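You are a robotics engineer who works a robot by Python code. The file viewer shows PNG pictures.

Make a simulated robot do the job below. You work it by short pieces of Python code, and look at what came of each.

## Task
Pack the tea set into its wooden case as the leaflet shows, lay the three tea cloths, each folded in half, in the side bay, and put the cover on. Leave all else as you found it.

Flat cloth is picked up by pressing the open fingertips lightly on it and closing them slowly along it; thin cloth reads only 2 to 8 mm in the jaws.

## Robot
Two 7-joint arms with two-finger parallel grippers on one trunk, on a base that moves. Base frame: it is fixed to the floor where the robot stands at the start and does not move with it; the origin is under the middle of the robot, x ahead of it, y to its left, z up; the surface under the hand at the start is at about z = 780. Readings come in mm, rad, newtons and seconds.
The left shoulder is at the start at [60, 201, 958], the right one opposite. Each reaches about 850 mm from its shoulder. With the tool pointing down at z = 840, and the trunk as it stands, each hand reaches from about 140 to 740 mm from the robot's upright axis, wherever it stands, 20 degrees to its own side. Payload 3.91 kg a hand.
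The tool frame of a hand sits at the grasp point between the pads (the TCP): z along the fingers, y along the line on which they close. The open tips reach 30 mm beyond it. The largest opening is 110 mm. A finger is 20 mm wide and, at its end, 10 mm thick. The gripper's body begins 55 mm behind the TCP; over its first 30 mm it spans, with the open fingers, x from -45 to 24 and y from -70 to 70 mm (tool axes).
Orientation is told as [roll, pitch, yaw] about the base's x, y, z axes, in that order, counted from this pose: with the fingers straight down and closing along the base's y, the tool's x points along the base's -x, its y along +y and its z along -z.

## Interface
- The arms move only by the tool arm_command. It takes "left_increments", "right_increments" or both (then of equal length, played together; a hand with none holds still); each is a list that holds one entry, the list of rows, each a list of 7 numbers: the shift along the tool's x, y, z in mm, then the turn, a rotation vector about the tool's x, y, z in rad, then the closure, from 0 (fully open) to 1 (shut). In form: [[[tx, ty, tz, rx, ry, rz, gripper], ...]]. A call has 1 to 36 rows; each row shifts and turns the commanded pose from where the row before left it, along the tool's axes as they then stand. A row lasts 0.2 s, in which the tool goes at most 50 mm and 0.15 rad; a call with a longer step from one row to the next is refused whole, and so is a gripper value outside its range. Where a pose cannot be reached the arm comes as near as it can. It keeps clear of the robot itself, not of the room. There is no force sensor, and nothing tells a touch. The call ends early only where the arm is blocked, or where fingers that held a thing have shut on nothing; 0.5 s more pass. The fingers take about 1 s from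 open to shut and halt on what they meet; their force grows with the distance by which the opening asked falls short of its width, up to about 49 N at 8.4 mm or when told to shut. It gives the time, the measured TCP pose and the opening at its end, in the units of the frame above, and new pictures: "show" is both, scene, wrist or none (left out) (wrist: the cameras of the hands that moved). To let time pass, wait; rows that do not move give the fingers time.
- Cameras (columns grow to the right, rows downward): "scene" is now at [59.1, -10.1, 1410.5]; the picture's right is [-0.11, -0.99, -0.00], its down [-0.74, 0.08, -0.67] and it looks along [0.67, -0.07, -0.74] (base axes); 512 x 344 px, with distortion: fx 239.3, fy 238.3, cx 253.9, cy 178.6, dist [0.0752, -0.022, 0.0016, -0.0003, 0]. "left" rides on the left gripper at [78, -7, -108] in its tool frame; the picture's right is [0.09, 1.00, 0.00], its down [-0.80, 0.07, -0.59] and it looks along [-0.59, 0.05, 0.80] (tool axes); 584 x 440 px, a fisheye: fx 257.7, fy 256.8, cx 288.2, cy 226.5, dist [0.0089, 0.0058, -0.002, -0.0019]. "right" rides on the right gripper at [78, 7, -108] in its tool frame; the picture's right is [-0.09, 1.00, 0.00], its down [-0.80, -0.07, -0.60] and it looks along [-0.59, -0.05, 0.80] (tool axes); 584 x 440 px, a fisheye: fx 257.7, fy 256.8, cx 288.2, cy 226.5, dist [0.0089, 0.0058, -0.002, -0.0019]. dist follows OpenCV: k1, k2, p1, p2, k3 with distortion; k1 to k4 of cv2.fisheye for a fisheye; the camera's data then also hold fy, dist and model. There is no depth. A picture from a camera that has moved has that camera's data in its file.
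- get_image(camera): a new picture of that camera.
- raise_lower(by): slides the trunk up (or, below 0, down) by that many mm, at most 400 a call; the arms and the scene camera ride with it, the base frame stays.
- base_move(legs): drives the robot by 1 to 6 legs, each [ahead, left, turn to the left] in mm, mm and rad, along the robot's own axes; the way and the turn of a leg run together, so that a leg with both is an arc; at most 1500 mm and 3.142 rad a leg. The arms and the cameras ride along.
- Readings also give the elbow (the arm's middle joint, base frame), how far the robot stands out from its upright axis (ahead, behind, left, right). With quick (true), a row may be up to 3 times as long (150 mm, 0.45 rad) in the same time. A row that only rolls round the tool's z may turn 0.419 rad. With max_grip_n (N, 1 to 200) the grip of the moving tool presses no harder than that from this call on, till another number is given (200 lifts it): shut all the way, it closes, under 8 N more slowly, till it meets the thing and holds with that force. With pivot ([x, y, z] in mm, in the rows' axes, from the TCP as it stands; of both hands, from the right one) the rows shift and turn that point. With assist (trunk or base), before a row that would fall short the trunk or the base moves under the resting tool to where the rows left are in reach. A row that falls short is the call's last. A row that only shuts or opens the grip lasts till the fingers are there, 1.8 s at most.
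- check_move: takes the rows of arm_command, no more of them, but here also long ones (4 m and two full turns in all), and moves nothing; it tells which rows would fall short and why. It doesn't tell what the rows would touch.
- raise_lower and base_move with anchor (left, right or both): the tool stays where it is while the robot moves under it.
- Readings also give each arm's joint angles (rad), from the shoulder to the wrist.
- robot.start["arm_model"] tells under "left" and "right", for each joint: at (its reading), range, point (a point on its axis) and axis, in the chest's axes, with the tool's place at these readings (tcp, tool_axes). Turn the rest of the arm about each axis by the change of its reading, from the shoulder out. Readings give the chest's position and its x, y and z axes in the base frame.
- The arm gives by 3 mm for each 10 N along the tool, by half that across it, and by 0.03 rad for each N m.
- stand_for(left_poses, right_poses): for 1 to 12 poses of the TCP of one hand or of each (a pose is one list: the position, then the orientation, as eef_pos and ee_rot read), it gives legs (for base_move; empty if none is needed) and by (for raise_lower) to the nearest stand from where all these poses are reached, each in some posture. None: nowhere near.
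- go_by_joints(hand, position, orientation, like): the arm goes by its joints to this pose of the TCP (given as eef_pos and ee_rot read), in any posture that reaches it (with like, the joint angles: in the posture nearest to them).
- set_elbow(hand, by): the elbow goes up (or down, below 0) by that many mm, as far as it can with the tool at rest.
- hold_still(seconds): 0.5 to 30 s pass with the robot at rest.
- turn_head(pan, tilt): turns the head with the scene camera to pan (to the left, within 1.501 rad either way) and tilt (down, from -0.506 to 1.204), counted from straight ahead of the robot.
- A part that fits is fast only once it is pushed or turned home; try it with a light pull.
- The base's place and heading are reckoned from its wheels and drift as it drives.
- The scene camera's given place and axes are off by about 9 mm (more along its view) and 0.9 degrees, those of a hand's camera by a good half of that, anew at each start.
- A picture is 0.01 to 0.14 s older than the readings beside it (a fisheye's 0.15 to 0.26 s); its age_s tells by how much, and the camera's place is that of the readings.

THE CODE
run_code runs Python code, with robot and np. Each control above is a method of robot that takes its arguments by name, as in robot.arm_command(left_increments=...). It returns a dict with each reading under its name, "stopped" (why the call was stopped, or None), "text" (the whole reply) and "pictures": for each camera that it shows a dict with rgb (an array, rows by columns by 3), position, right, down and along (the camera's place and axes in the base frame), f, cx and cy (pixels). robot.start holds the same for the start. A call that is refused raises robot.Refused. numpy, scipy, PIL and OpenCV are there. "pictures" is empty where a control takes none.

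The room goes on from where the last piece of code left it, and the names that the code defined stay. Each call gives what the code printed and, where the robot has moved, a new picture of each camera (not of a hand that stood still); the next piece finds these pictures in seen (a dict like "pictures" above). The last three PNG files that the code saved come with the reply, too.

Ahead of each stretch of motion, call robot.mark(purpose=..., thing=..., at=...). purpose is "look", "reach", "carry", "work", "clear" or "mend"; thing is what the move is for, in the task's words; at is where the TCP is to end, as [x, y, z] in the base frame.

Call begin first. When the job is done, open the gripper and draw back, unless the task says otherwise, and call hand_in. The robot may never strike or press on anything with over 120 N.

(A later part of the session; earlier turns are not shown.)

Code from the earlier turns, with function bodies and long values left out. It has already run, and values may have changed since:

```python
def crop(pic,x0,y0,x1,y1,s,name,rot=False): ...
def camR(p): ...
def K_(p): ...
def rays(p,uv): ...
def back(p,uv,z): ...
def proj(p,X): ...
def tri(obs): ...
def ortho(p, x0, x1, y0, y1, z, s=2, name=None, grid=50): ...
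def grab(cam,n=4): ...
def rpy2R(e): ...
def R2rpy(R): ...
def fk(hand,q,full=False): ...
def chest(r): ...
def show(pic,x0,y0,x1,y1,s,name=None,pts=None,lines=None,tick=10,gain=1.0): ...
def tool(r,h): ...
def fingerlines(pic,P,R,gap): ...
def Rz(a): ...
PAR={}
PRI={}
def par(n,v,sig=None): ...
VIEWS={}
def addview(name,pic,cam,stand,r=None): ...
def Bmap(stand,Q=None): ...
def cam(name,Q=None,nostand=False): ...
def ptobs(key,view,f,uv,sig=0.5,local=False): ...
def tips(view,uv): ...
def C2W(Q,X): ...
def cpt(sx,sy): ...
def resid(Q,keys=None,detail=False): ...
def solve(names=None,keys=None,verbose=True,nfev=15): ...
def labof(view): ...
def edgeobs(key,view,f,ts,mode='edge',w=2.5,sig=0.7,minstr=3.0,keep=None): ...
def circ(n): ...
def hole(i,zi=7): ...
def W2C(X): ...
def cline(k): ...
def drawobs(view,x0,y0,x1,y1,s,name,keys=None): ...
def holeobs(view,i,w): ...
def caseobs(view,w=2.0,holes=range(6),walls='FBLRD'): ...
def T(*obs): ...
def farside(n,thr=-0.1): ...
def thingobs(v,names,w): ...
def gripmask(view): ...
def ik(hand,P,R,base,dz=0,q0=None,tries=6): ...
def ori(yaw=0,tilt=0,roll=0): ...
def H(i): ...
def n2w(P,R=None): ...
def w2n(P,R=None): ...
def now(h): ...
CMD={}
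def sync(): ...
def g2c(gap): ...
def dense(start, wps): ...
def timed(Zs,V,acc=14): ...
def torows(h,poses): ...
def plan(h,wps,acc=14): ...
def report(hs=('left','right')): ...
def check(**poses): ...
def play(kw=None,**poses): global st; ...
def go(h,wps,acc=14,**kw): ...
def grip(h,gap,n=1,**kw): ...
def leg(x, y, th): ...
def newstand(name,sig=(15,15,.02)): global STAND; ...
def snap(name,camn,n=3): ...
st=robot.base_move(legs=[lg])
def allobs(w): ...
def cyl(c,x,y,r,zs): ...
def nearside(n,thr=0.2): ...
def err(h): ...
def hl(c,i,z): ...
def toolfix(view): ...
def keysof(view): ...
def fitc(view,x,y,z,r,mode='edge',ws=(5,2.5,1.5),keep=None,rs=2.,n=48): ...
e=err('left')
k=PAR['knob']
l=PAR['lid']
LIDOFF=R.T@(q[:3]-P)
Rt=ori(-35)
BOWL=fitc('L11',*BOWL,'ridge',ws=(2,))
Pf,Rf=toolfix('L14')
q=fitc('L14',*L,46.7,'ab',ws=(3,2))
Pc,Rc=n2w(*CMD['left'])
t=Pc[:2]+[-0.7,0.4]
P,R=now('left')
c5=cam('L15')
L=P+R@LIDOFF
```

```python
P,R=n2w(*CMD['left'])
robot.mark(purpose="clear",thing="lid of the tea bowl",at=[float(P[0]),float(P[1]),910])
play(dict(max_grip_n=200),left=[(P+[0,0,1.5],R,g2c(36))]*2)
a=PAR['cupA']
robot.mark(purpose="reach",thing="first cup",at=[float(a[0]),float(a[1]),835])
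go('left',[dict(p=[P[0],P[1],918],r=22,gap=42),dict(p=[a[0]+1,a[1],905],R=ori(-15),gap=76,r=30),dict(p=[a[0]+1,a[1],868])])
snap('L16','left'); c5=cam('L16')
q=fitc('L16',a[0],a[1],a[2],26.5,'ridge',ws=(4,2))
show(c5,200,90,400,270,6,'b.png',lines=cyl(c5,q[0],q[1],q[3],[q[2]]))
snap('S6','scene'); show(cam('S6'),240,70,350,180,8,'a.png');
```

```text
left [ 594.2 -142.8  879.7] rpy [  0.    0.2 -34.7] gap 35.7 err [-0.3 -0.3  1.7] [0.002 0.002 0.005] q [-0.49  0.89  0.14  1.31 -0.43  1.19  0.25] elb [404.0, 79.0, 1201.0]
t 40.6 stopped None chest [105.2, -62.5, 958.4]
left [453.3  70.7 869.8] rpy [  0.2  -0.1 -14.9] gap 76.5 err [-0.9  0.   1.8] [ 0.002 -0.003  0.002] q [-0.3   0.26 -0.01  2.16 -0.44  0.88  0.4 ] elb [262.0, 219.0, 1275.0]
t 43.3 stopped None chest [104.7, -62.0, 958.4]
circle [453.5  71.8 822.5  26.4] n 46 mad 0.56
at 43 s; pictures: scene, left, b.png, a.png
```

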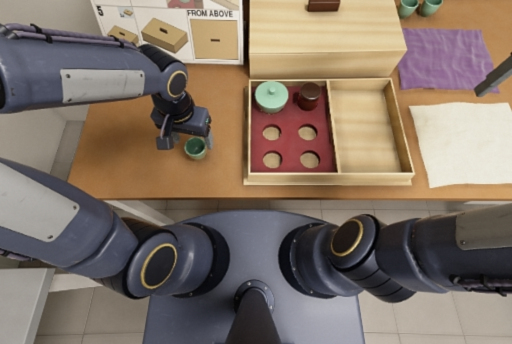

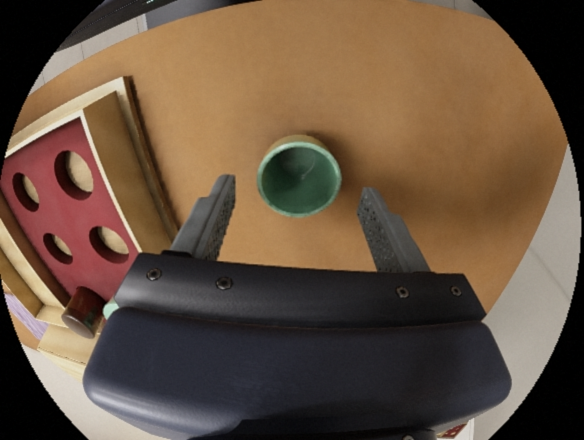

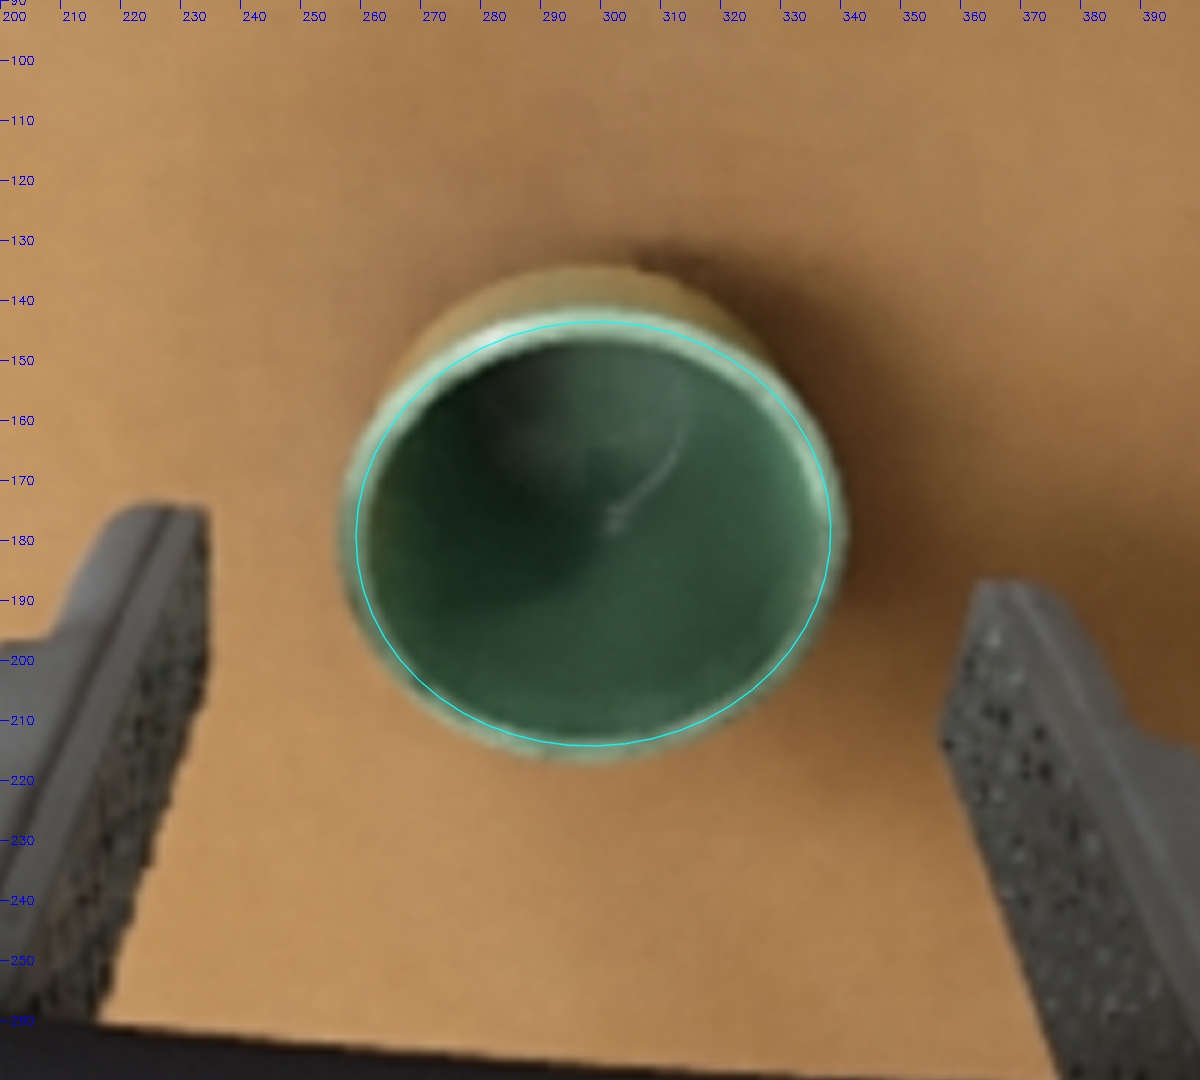

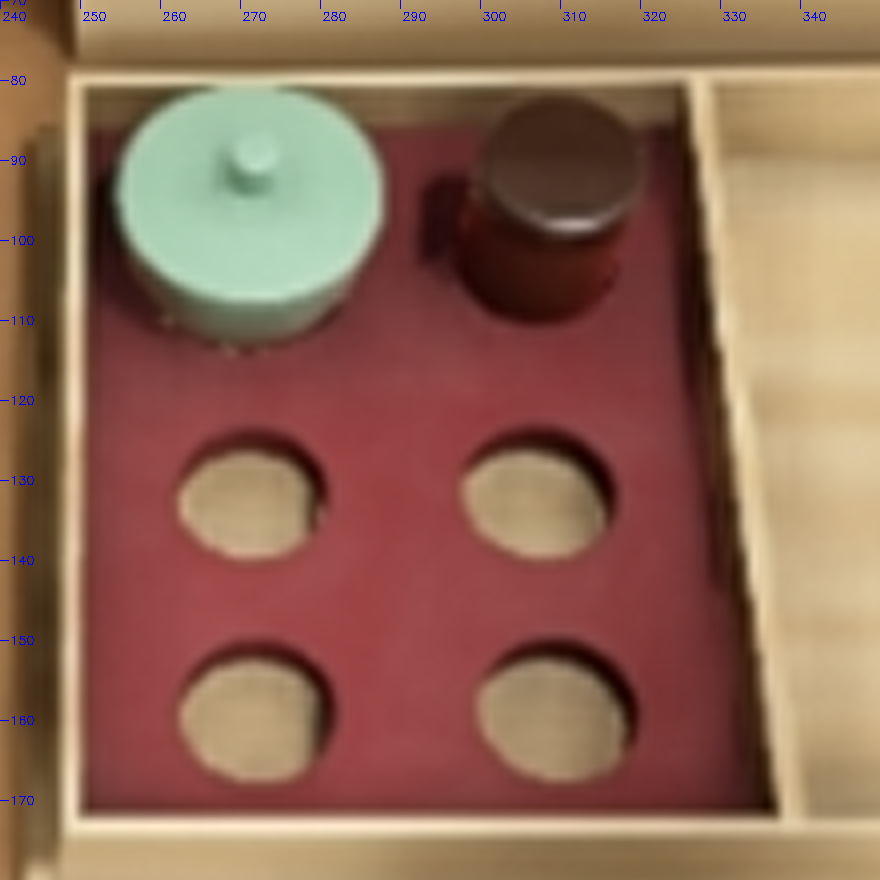

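```python
CUPR=28.4
def cup_pick(view,q,name):
    global ZP
    e=err('left')
    go('left',[dict(p=[q[0]-e[0],q[1]-e[1],835-e[2]],v=20,gap=68)])
    grip('left',0,max_grip_n=18); ZP=now('left')[0][2]
    assert 52<st['left_finger_gap']<60
def cup_carry(i,yaw,view,name,via=[]):
    P,R=n2w(*CMD['left']); h=H(i)+[.3,.9]
    robot.mark(purpose="carry",thing=name,at=[float(h[0]),float(h[1]),845])
    go('left',[dict(p=[P[0],P[1],905],r=40)]+via+[dict(p=[h[0],h[1],905],R=ori(yaw),r=25),dict(p=[h[0],h[1],868],v=22)])
    snap(view,'left'); PRI['v_'+view]=(np.zeros(6),np.array([1.2,1.2,1.2,.003,.003,.003]))
def cup_measure(i,view,holes):
    for w in(3,2):
        caseobs(view,w,holes=holes,walls=''); solve(['v_'+view],keysof(view),verbose=False)
    Pf,Rf=toolfix(view); q=fitc(view,Pf[0],Pf[1],Pf[2]-(ZP-822.7),26.5,'ridge',ws=(3,2),rs=.3)
    d=H(i)-q[:2]; print('fix',np.round(Pf-now('left')[0],1),'in hand',np.round(q[:2]-Pf[:2],1),'shift',np.round(d,1)); c5=cam(view)
    show(c5,100,0,500,290,3.8,'b.png',lines=cyl(c5,q[0],q[1],q[3],[q[2]])+sum([hl(c5,j,PAR['cdim'][7]) for j in range(6)],[]))
    return d
cup_pick('L16',q,'first cup')
cup_carry(3,-40,'L17','first cup')
d=cup_measure(3,'L17',[2,4,5])
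```

```text
left [454.3  71.1 834.6] rpy [  0.2   0.1 -14.9] gap 67.7 err [-0.1 -0.7  1.4] [0.004 0.001 0.002] q [-0.28  0.34 -0.04  2.2  -0.49  0.75  0.44] elb [290.0, 208.0, 1268.0]
t 44.3 stopped None chest [104.8, -62.0, 958.4]
left [453.4  71.5 834.7] rpy [  0.   -0.1 -14.9] gap 55.1 err [-1.  -0.3  1.5] [-0.001 -0.002  0.002] q [-0.28  0.34 -0.04  2.2  -0.49  0.75  0.43] elb [289.0, 209.0, 1269.0]
t 46.3 stopped None chest [104.8, -62.0, 958.4]
left [ 490.7 -236.3  869.3] rpy [ -0.1  -0.2 -40.1] gap 55.1 err [-0.2 -0.8  1.3] [-0.003 -0.001 -0.001] q [-0.71  0.93  0.2   1.4  -0.43  1.13  0.46] elb [376.0, 26.0, 1208.0]
t 49.3 stopped None chest [105.0, -62.8, 958.4]
circle [ 491.7 -236.3  859.5   27.4] n 31 mad 0.6
fix [0.6 0.1 2.2] in hand [ 0.4 -0.1] shift [-1.1 -0.1]
at 49 s; pictures: scene, left, b.png
```

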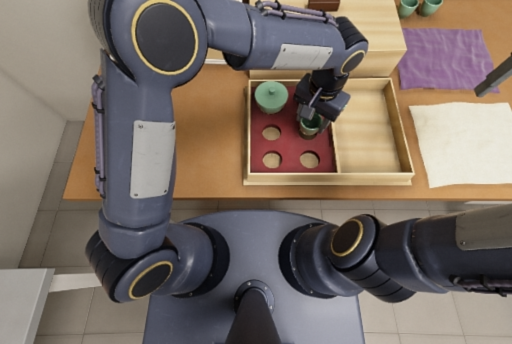

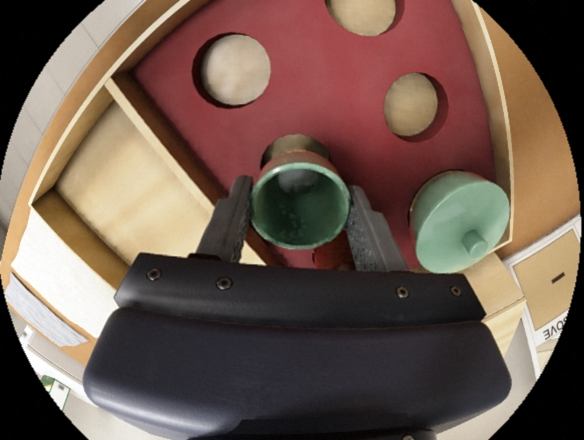

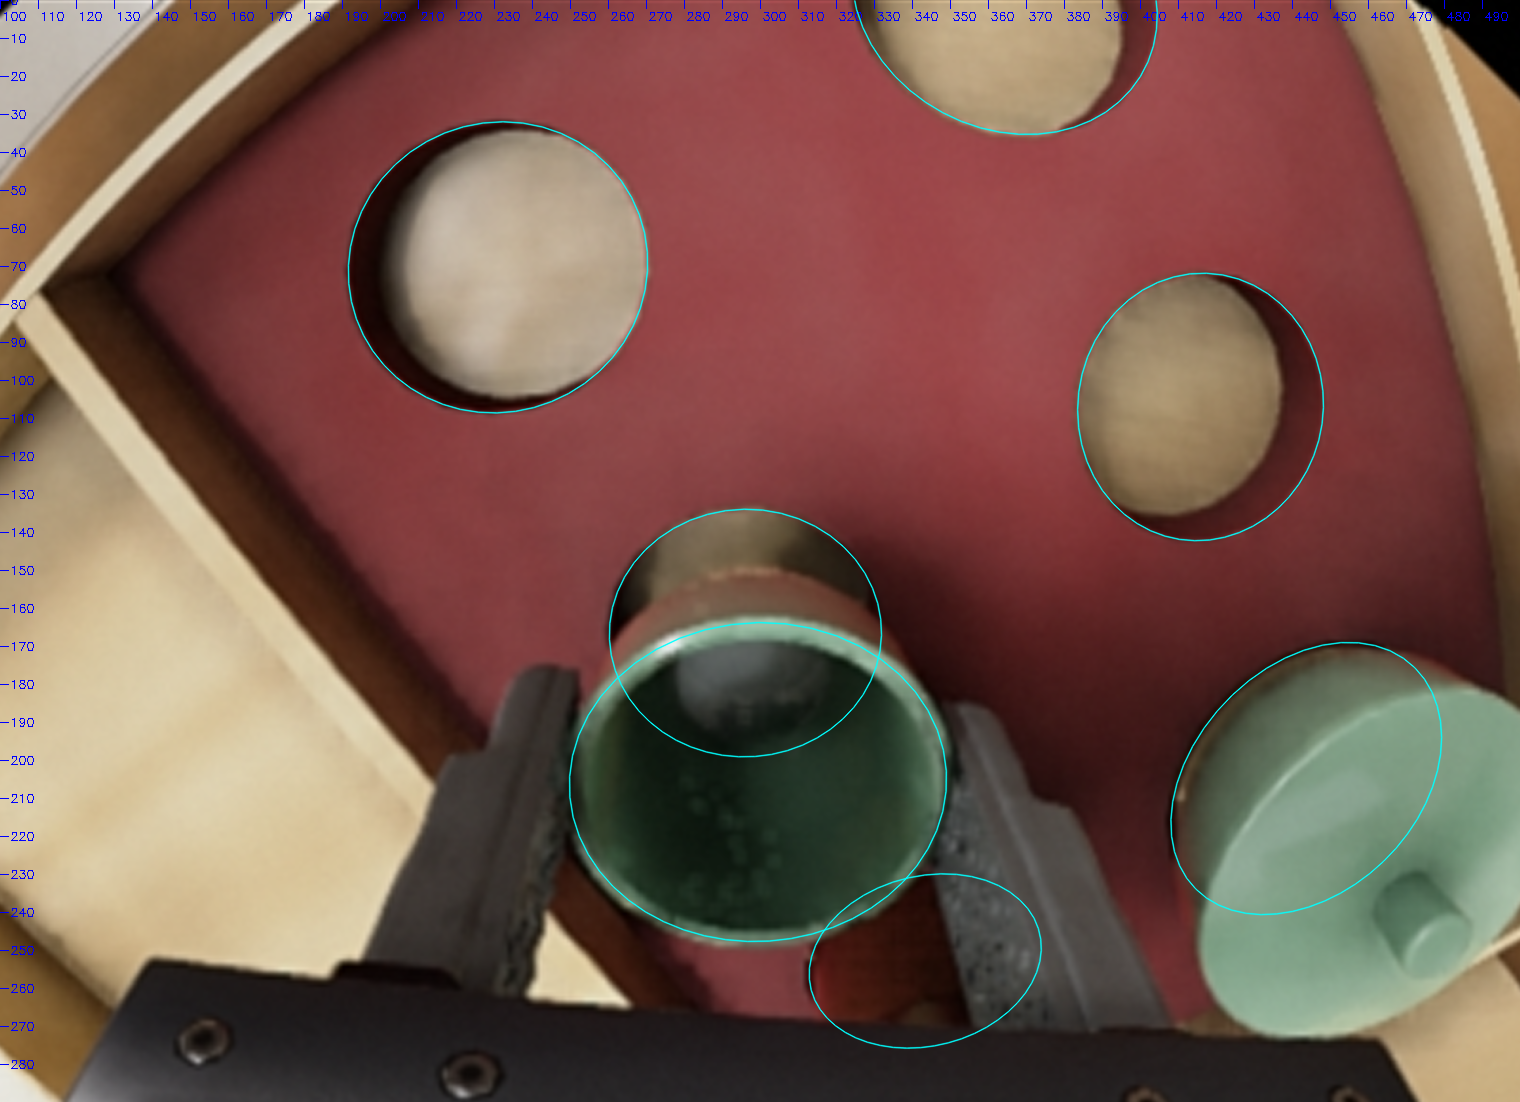

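```python
def cup_down(d,view):
    Pc,Rc=n2w(*CMD['left']); t=Pc[:2]+d; e=err('left')
    go('left',[dict(p=[t[0],t[1],861],v=8,r=3),dict(p=[t[0],t[1],ZP+9.8-e[2]-1.2],v=7)])
    print('dz',now('left')[0][2]-ZP)
cup_down(d,'L18')
```

```text
left [ 489.8 -236.1  844.1] rpy [ -0.1  -0.2 -40. ] gap 55.1 err [ 0.1 -0.5  2.1] [-0.003 -0.001  0.001] q [-0.7   0.97  0.19  1.43 -0.45  1.06  0.47] elb [382.0, 20.0, 1200.0]
t 50.5 stopped None chest [105.0, -62.8, 958.4]
dz 9.399999999999977
at 51 s; pictures: scene, left
```

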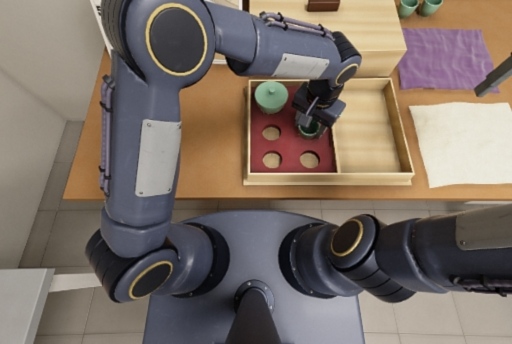

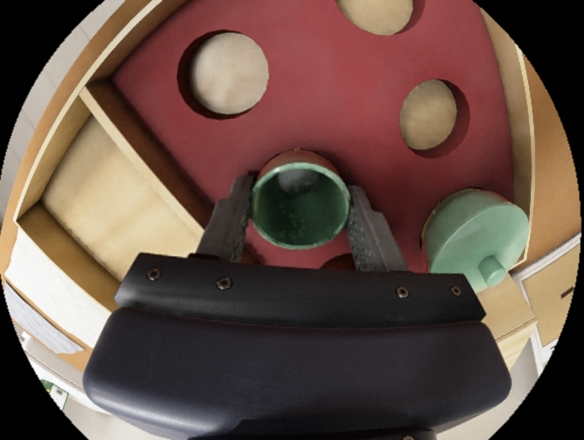

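```python
c0=cam('S0')
bl=back(cam('S3'),np.array([[111,60.5],[243,63.5]]),780); print(bl, np.linalg.norm(bl[0]-bl[1]))
print(back(cam('L7'),np.array([[224.5,238]]),780), back(cam('L1'),np.array([[386,234.5]]),780))
for z in(950,1000,1030,1060,1100):
    t=back(c0,np.array([[124.8,66.2],[248,66.8]]),z); print(z,np.round(t),np.linalg.norm(t[0]-t[1]))
# sill
c1=cam('S1'); n=np.array([np.cos(-.0586),np.sin(-.0586),0])
wall=back(c0,np.array([[450,103.2]]),780)[0]; print('table back',wall, wall@n)
for nm,uv in [('sill front lower, right end',(311,27.5)),('sill front upper right end',(311,20)),('sill at wall right end',(281,33)),('sill lower left',(0,71.5))]:
    d=rays(c1,uv)[0]
    print(nm,[np.round(c1['position']+d*((w-c1['position']@n)/(d@n))) for w in(1090,1040,990,950)])
crop(VIEWS['L16']['pic'],40,0,400,90,4,'a.png',True)
```

```text
[[797.53209464 350.96167871 780.        ]
 [768.37405023 -68.21848364 780.        ]] 420.19305094374266
[[765.59304271 -69.37741313 780.        ]] [[801.87808014 347.44536207 780.        ]]
950 [[1163.  421.  950.]
 [1119.  -98.  950.]] 520.4641662520222
1000 [[1045.  374. 1000.]
 [1006.  -89. 1000.]] 464.6882656405661
1030 [[ 974.  346. 1030.]
 [ 938.  -83. 1030.]] 431.22272527369233
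1060 [[ 904.  318. 1060.]
 [ 870.  -78. 1060.]] 397.75718490681857
1100 [[ 809.  281. 1100.]
 [ 779.  -71. 1100.]] 353.1364644176536
table back [  993.85827921 -1028.10840397   780.        ] 1052.365010022838
sill front lower, right end [array([ 1010., -1396.,  1199.]), array([  964., -1333.,  1210.]), array([  917., -1269.,  1221.]), array([  880., -1218.,  1230.])]
sill front upper right end [array([ 1010., -1387.,  1234.]), array([  964., -1324.,  1243.]), array([  918., -1261.,  1253.]), array([  881., -1210.,  1260.])]
sill at wall right end [array([ 1024., -1163.,  1197.]), array([  977., -1111.,  1209.]), array([  930., -1058.,  1220.]), array([  892., -1016.,  1229.])]
sill lower left [array([1089.,  -46., 1201.]), array([1039.,  -47., 1212.]), array([ 989.,  -48., 1223.]), array([ 949.,  -49., 1232.])]
at 51 s; pictures: a.png
```

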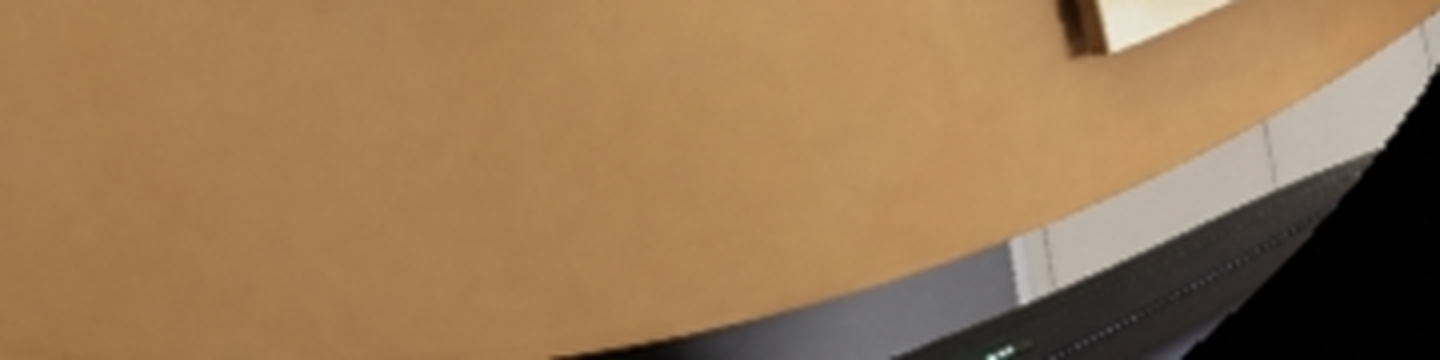

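```python
P,R=n2w(*CMD['left'])
robot.mark(purpose="clear",thing="first cup",at=[float(P[0]),float(P[1]),900])
play(dict(max_grip_n=200),left=[(P+[0,0,.8],R,g2c(70))]*2)
a=PAR['cupB']
robot.mark(purpose="reach",thing="second cup",at=[float(a[0]),float(a[1]),835])
go('left',[dict(p=[P[0],P[1],918],r=35),dict(p=[a[0],a[1],915],R=ori(0),gap=76,r=35),dict(p=[a[0]+.5,a[1],868])])
snap('L19','left'); c5=cam('L19')
q=fitc('L19',a[0],a[1],822.6,26.5,'ridge',ws=(4,2))
show(c5,200,90,400,270,6,'b.png',lines=cyl(c5,q[0],q[1],q[3],[q[2]]));
```

```text
left [ 489.4 -235.8  844.4] rpy [ -0.1  -0.2 -40. ] gap 70.0 err [-0.3 -0.2  1.6] [-0.003 -0.001  0.001] q [-0.7   0.97  0.19  1.43 -0.45  1.06  0.47] elb [381.0, 20.0, 1201.0]
t 51.5 stopped None chest [105.0, -62.8, 958.4]
left [733.  269.1 869.9] rpy [-0.2 -0.2  0.1] gap 76.2 err [-1.1  1.4  1.9] [-0.003 -0.004  0.003] q [ 0.19  0.84 -0.05  0.92 -0.31  1.32 -0.09] elb [430.0, 243.0, 1154.0]
t 55.7 stopped None chest [105.4, -61.6, 958.1]
circle [732.5 267.5 822.6  26.8] n 46 mad 0.45
at 56 s; pictures: scene, left, b.png
```

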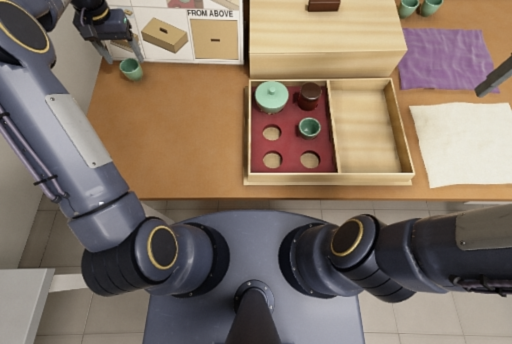

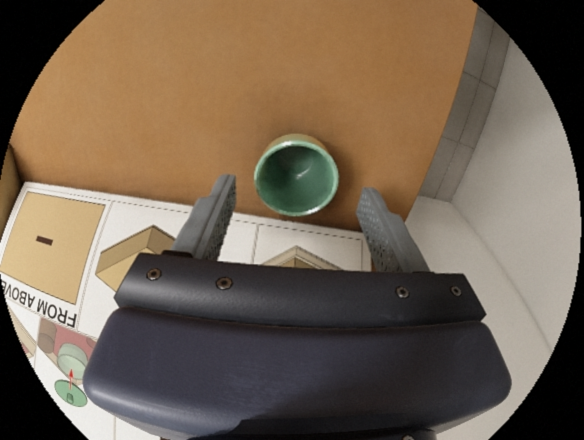

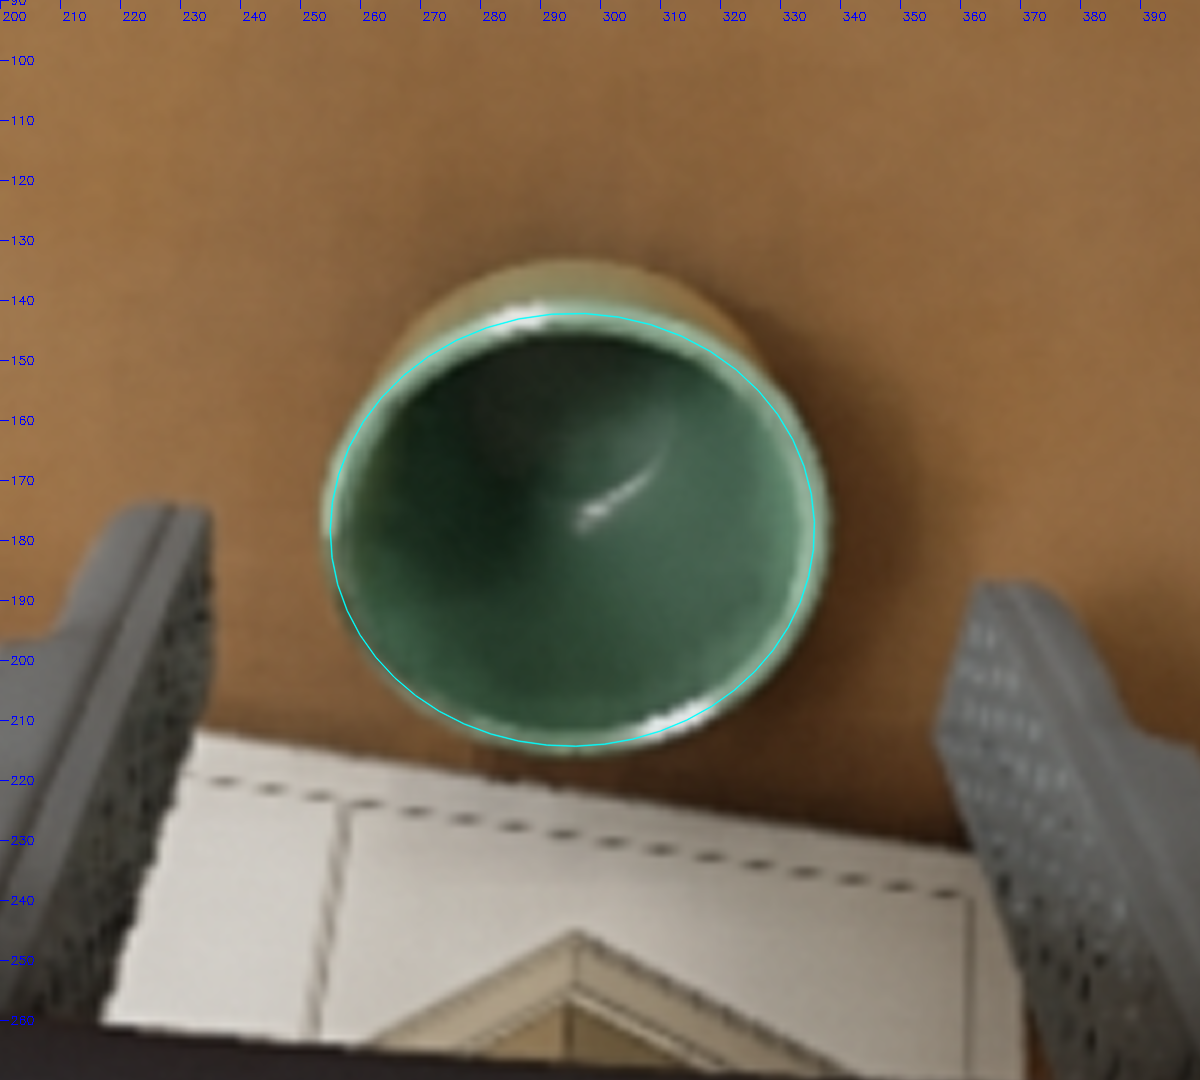

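```python
cup_pick('L19',q,'second cup')
cup_carry(2,-30,'L20','second cup')
d=cup_measure(2,'L20',[4,5])
```

```text
left [732.8 266.9 834.7] rpy [-0.2  0.1  0.1] gap 68.3 err [-0.8  0.7  1.6] [-0.004  0.002  0.003] q [ 0.21  0.88 -0.06  0.96 -0.31  1.24 -0.09] elb [438.0, 244.0, 1143.0]
t 56.6 stopped None chest [105.5, -61.6, 958.1]
left [732.8 266.6 835.5] rpy [-0.1  0.1  0.1] gap 54.1 err [-0.8  0.4  2.4] [-0.002  0.002  0.003] q [ 0.2   0.88 -0.06  0.96 -0.31  1.24 -0.08] elb [438.0, 243.0, 1143.0]
t 58.7 stopped None chest [105.5, -61.6, 958.1]
left [ 495.9 -135.8  869.3] rpy [  0.2   0.  -30. ] gap 54.1 err [-0.7 -0.   1.3] [ 0.003 -0.002  0.   ] q [-0.58  0.72  0.15  1.68 -0.44  1.02  0.52] elb [361.0, 96.0, 1239.0]
t 62.3 stopped None chest [105.0, -62.5, 958.4]
circle [ 497.4 -137.5  858.1   26.9] n 31 mad 0.51
fix [ 0.8 -0.8  1.6] in hand [ 0.7 -0.9] shift [-1.1  0.8]
at 62 s; pictures: scene, left, b.png
```

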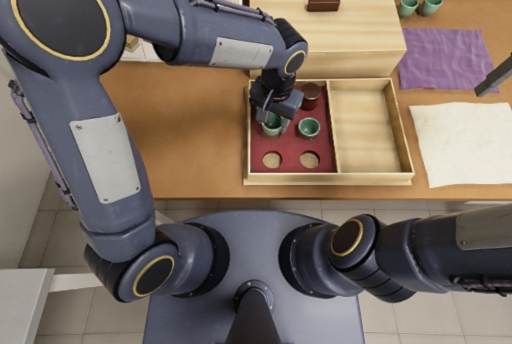

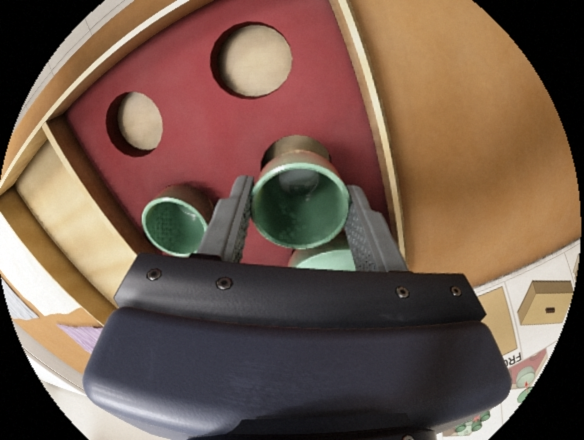

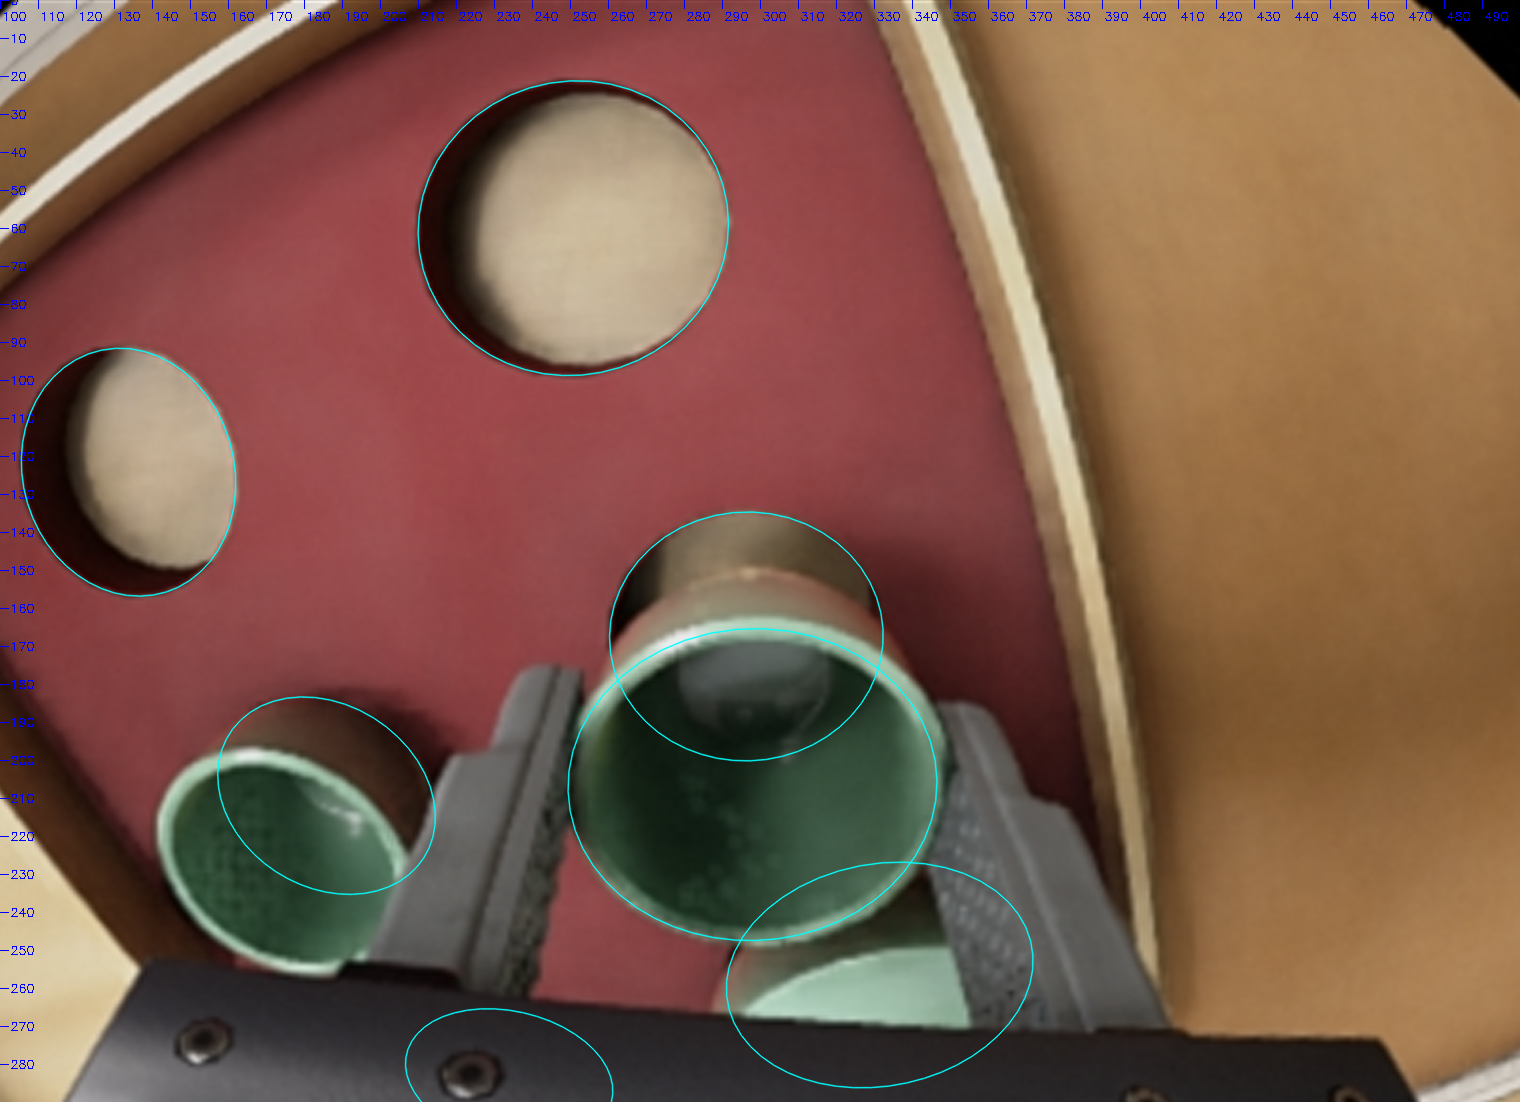

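```python
cup_down(np.array([-0.8,0.2]),'L21')
```

```text
left [ 495.6 -135.8  845.5] rpy [  0.1   0.  -29.9] gap 54.1 err [-0.2 -0.2  2.7] [ 0.002 -0.001  0.002] q [-0.57  0.76  0.13  1.71 -0.45  0.96  0.54] elb [370.0, 88.0, 1232.0]
t 63.4 stopped None chest [105.0, -62.5, 958.5]
dz 10.0
at 63 s; pictures: scene, left
```

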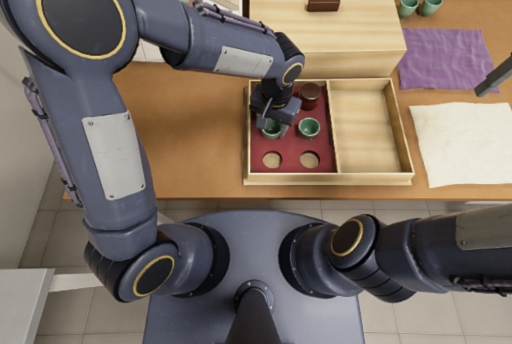

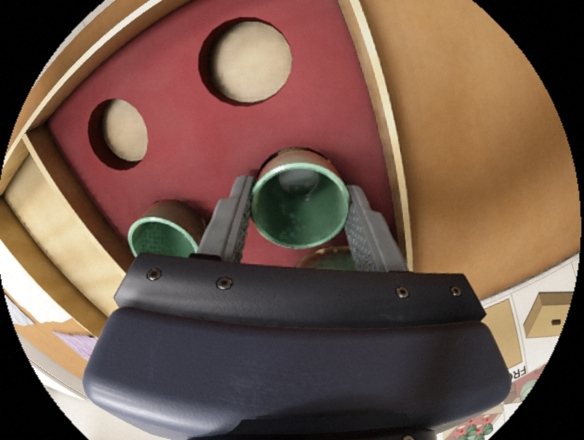

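```python
c=cam('L16'); print(c['position'])
show(c,40,0,200,70,9,'a.png',gain=2.0)
def hitplane(c,uv,xl):
    d=rays(c,uv)[0]; Rb=Rz(-0.0615); o=Rb.T@(c['position']-[104,-62,0]); d=Rb.T@d; return np.round(o+d*(xl-o[0])/d[0])
for uv in [(177,0),(145,14),(60,50),(110,0),(85,12)]: print(uv,hitplane(c,uv,182),hitplane(c,uv,170))
c=cam('R1'); print(c['position']); show(c,330,0,560,90,6,'b.png',gain=2.0)
c=cam('R0'); show(c,330,0,560,90,6,'c.png',gain=2.0);
```

```text
[377.6349528   77.34421424 976.60870597]
(177, 0) [182.  63. 731.] [170.  50. 695.]
(145, 14) [182.  25. 723.] [170.   6. 686.]
(60, 50) [182. -72. 750.] [ 170. -105.  717.]
(110, 0) [182.  36. 798.] [170.  18. 772.]
(85, 12) [182.  13. 802.] [170.  -7. 776.]
[ 339.90853137 -530.6463972  1158.47374055]
at 63 s; pictures: a.png, b.png, c.png
```

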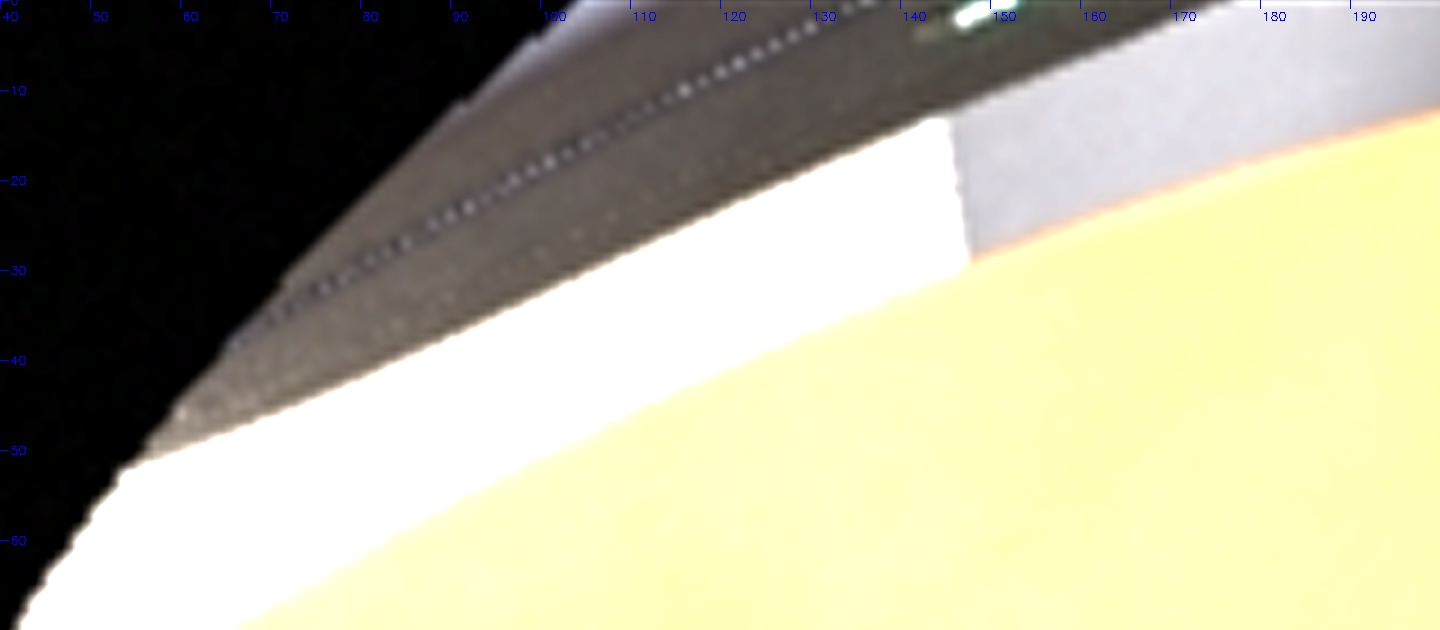

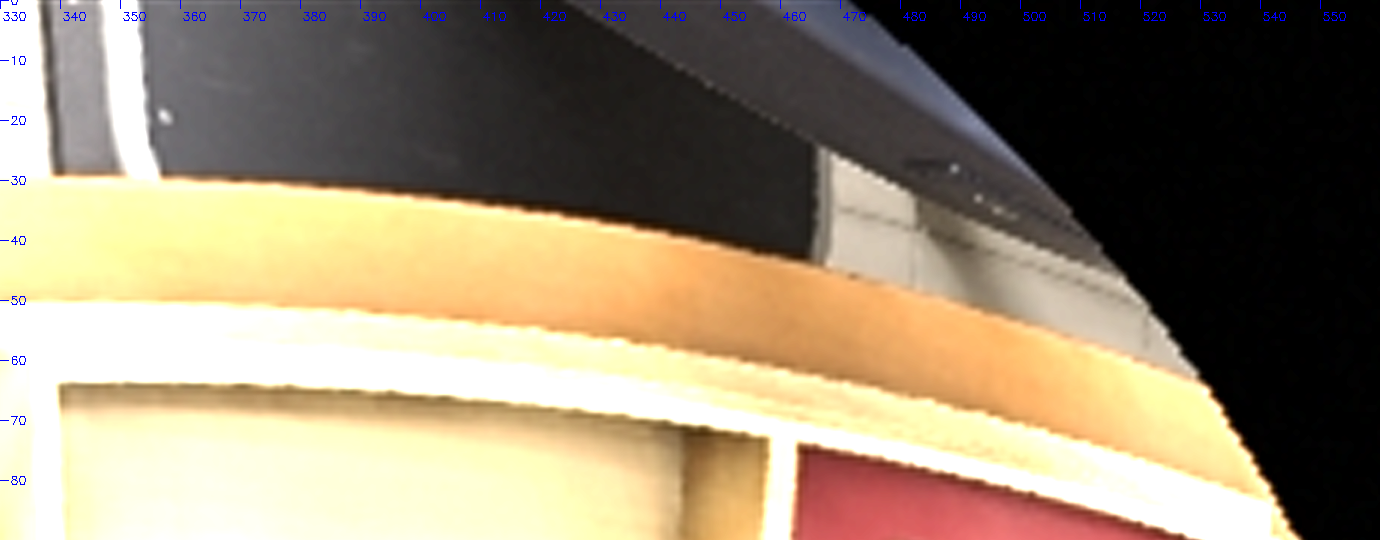

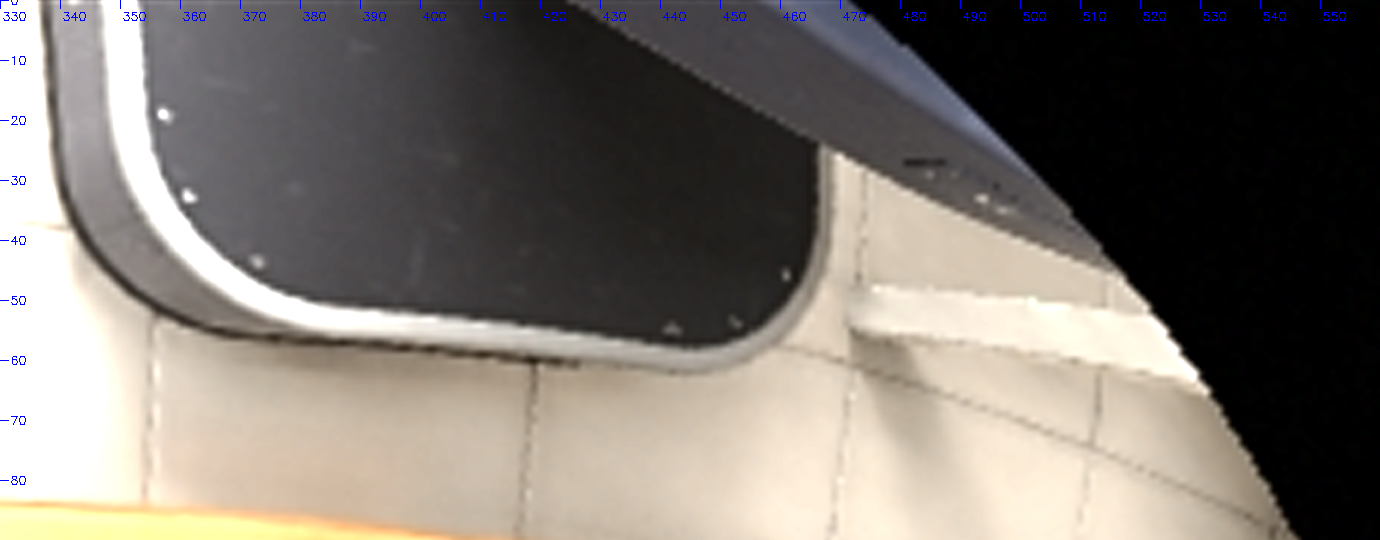

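```python
c=cam('R0')
print('lower edge',np.round(back(c,[(427,0),(445,11),(466,23.5),(490,35),(515,45)],720)))
print('upper edge',np.round(back(c,[(458,0),(475,11),(490,21),(505,32)],790)))
print(np.round(back(cam('S2'),np.array([[760,630],[880,638],[975,665],[1005,676],[1075,885]])/3-1/3,790)))
OUT=np.array([(182,0),(175,98),(153,183),(130,232),(-290,232)]); OUT=np.r_[OUT,OUT*[1,-1]]
TA=-0.0586; NV=np.array([np.cos(TA),np.sin(TA)])
for v,uv in(('S3',[(70,197.5),(200,199),(450,200)]),('R1',[(340,29.5),(400,34),(466,45.5)])): print(back(cam(v),uv,779.5)[:,:2]@NV)
def standx(y,th,margin=20,edge=319):
    ext=max((OUT@Rz(th)[:2,:2].T)@NV); return (edge-margin-ext-y*NV[1])/NV[0]
def cuppose(xy,zrim,yaw,tilt,d=12,below=3):
    R=ori(yaw,tilt); return np.array([xy[0],xy[1],zrim-below])-R[:,2]*(30-d),R
for th,y in((0.24,-510),(0.3,-510),(0.24,-480)):
    b=(standx(y,th),y,th); print(np.round(b,2))
    for tilt in(38,42,46):
        print(tilt,[ik('right',*cuppose(xy,823+dz,yaw,tilt),b,tries=2)[0] for xy,yaw,dz in(((941,-697),8,0),((941,-697),8,50),((941,-621),8,0),((941,-621),8,50))],ik('right',*cuppose((941,-697),823,8,tilt),b)[1])
b=(standx(-500,.26),-500,.26)
for i in(4,5):
    for yaw in(15,30): print(i,yaw,ik('right',*cuppose(H(i),833,yaw,44),b))
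```

```text
lower edge [[ 140. -211.  720.]
 [ 154. -175.  720.]
 [ 168. -129.  720.]
 [ 176.  -69.  720.]
 [ 179.    4.  720.]]
upper edge [[ 147. -195.  790.]
 [ 157. -162.  790.]
 [ 166. -130.  790.]
 [ 176.  -95.  790.]]
[[ 176.    1.  790.]
 [ 170. -100.  790.]
 [ 148. -177.  790.]
 [ 139. -200.  790.]
 [ -12. -231.  790.]]
[320.89178084 314.70334864 314.34997757]
[322.50928111 323.91644322 323.99094165]
[  69.18 -510.      0.24]
38 [np.float64(0.0), np.float64(0.0), np.float64(0.0), np.float64(0.0)] [ 0.25  1.19  0.04  0.48 -0.3   0.74 -0.13]
42 [np.float64(0.0), np.float64(0.0), np.float64(0.0), np.float64(0.0)] [ 0.26  1.14  0.02  0.62 -0.29  0.58 -0.12]
46 [np.float64(0.0), np.float64(0.0), np.float64(0.0), np.float64(0.0)] [ 0.26  1.1   0.01  0.73 -0.27  0.44 -0.12]
[  61.74 -510.      0.3 ]
38 [np.float64(0.0), np.float64(0.0), np.float64(0.0), np.float64(0.0)] [ 0.32  1.15  0.04  0.52 -0.29  0.72 -0.14]
42 [np.float64(0.0), np.float64(0.0), np.float64(0.0), np.float64(0.0)] [ 0.33  1.1   0.02  0.65 -0.28  0.57 -0.13]
46 [np.float64(0.0), np.float64(0.0), np.float64(0.0), np.float64(0.0)] [ 0.33  1.07  0.01  0.75 -0.25  0.43 -0.14]
[  70.94 -480.      0.24]
38 [np.float64(0.0), np.float64(0.0), np.float64(0.0), np.float64(0.0)] [ 0.3   1.18  0.06  0.48 -0.28  0.74 -0.19]
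42 [np.float64(0.0), np.float64(0.0), np.float64(0.0), np.float64(0.0)] [ 0.32  1.12  0.06  0.62 -0.27  0.59 -0.19]
46 [np.float64(0.0), np.float64(0.0), np.float64(0.0), np.float64(0.0)] [ 0.33  1.09  0.05  0.72 -0.25  0.45 -0.2 ]
4 15 (np.float64(0.0), array([-1.16,  1.2 , -0.05,  1.31, -1.09,  0.91,  1.83]))
4 30 (np.float64(0.0), array([-0.95,  1.13,  0.19,  1.47, -1.45,  0.83,  1.82]))
5 15 (np.float64(0.0), array([-1.02,  0.98,  0.1 ,  1.75, -1.39,  0.92,  2.13]))
5 30 (np.float64(0.0), array([-0.85,  0.93,  0.25,  1.88, -1.67,  0.83,  2.08]))
at 63 s; pictures: none, as the robot has not moved
```

```python
P,R=n2w(*CMD['left'])
robot.mark(purpose="clear",thing="second cup",at=[390,400,1020])
play(dict(max_grip_n=200),left=[(P+[0,0,1.2],R,g2c(70))]*2)
p=plan('left',[dict(p=[P[0],P[1],930],r=50),dict(p=[390,400,1020],R=ori(25),gap=70)])
check(left=p); play(left=p)
snap('S7','scene'); show(cam('S7'),240,70,350,180,7,'a.png')
robot.mark(purpose="reach",thing="third cup",at=[930,-698,834])
lg=leg(69,-505,0.24); print(lg)
st=robot.base_move(legs=[lg]); print(st['text'])
st=robot.turn_head(pan=-0.1,tilt=0.98)
newstand('B2'); snap('S8','scene'); snap('L22','left'); snap('R2','right');
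```

```text
left [ 495.3 -135.5  845.7] rpy [  0.1   0.1 -29.9] gap 70.0 err [-0.5  0.1  1.7] [0.003 0.001 0.002] q [-0.57  0.76  0.14  1.71 -0.45  0.96  0.54] elb [369.0, 89.0, 1232.0]
t 64.1 stopped None chest [105.0, -62.5, 958.4]
check: 17 rows; every row is in reach
left [ 388.5  401.  1021.4] rpy [-0.1  0.1 24.8] gap 70.0 err [-1.5  1.   1.4] [-0.003  0.001 -0.003] q [ 0.07 -0.19 -0.53  1.68 -0.38  1.43 -0.09] elb [120.0, 250.0, 1271.9]
t 68.1 stopped None chest [104.4, -61.4, 958.4]
[-73.00488422399759, -439.9039140274672, 0.29741194952705025]
time: 74.8
left_eef_pos: [235.4, 103.5, 1021.5]
left_ee_rot: [-0.002, 0.002, 0.67]
left_finger_gap: 70.0
left_joint angles: [0.066, -0.187, -0.531, 1.682, -0.384, 1.426, -0.086]
left_elbow: [10.0, -108.0, 1272.0]
right_eef_pos: [486.6, -809.5, 1050.0]
right_ee_rot: [0.0, 0.002, 0.176]
right_finger_gap: 110.2
right_joint angles: [0.506, 0.021, 0.037, 1.45, -0.312, 1.51, -0.475]
right_elbow: [189.0, -718.0, 1275.0]
trunk travel left (down, up): [-403.0, 187.0]
robot x, y, heading: [65.4, -414.0, 0.176]
stands out: [390.0, 290.0, 540.0, 530.0]
chest position: [67.8, -413.9, 958.4]
chest axes: [[0.9845, 0.1753, -0.0007], [-0.1753, 0.9845, 0.0], [0.0007, 0.0001, 1.0]]
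head pan, tilt: [0.0, 1.201]
stopped in leg 1: the robot was blocked (the scanner: something stands in the base's way); the commanded pose is now the measured one
at 76 s; pictures: scene, right, left, a.png
```

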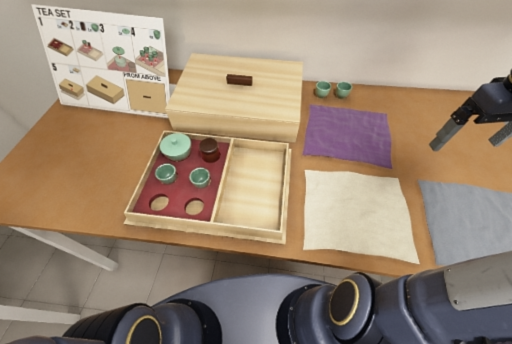

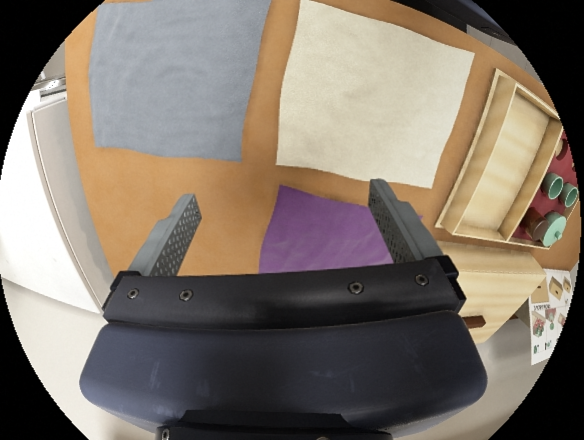

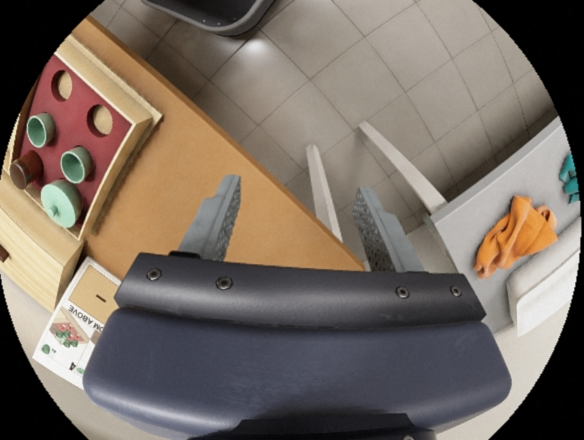

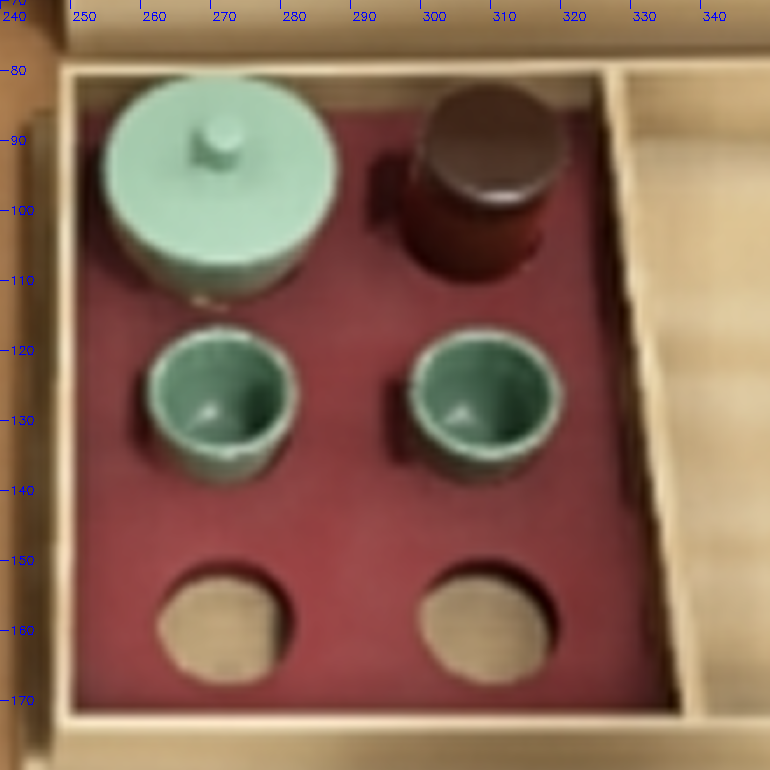

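```python
robot.mark(purpose="look",thing="floor beside the base",at=[float(x) for x in now('right')[0]])
st=robot.turn_head(pan=-1.45,tilt=1.2)
S9=grab('scene',3); crop(S9,0,0,512,344,3,'a.png')
```

```text
at 78 s; pictures: scene, a.png
```

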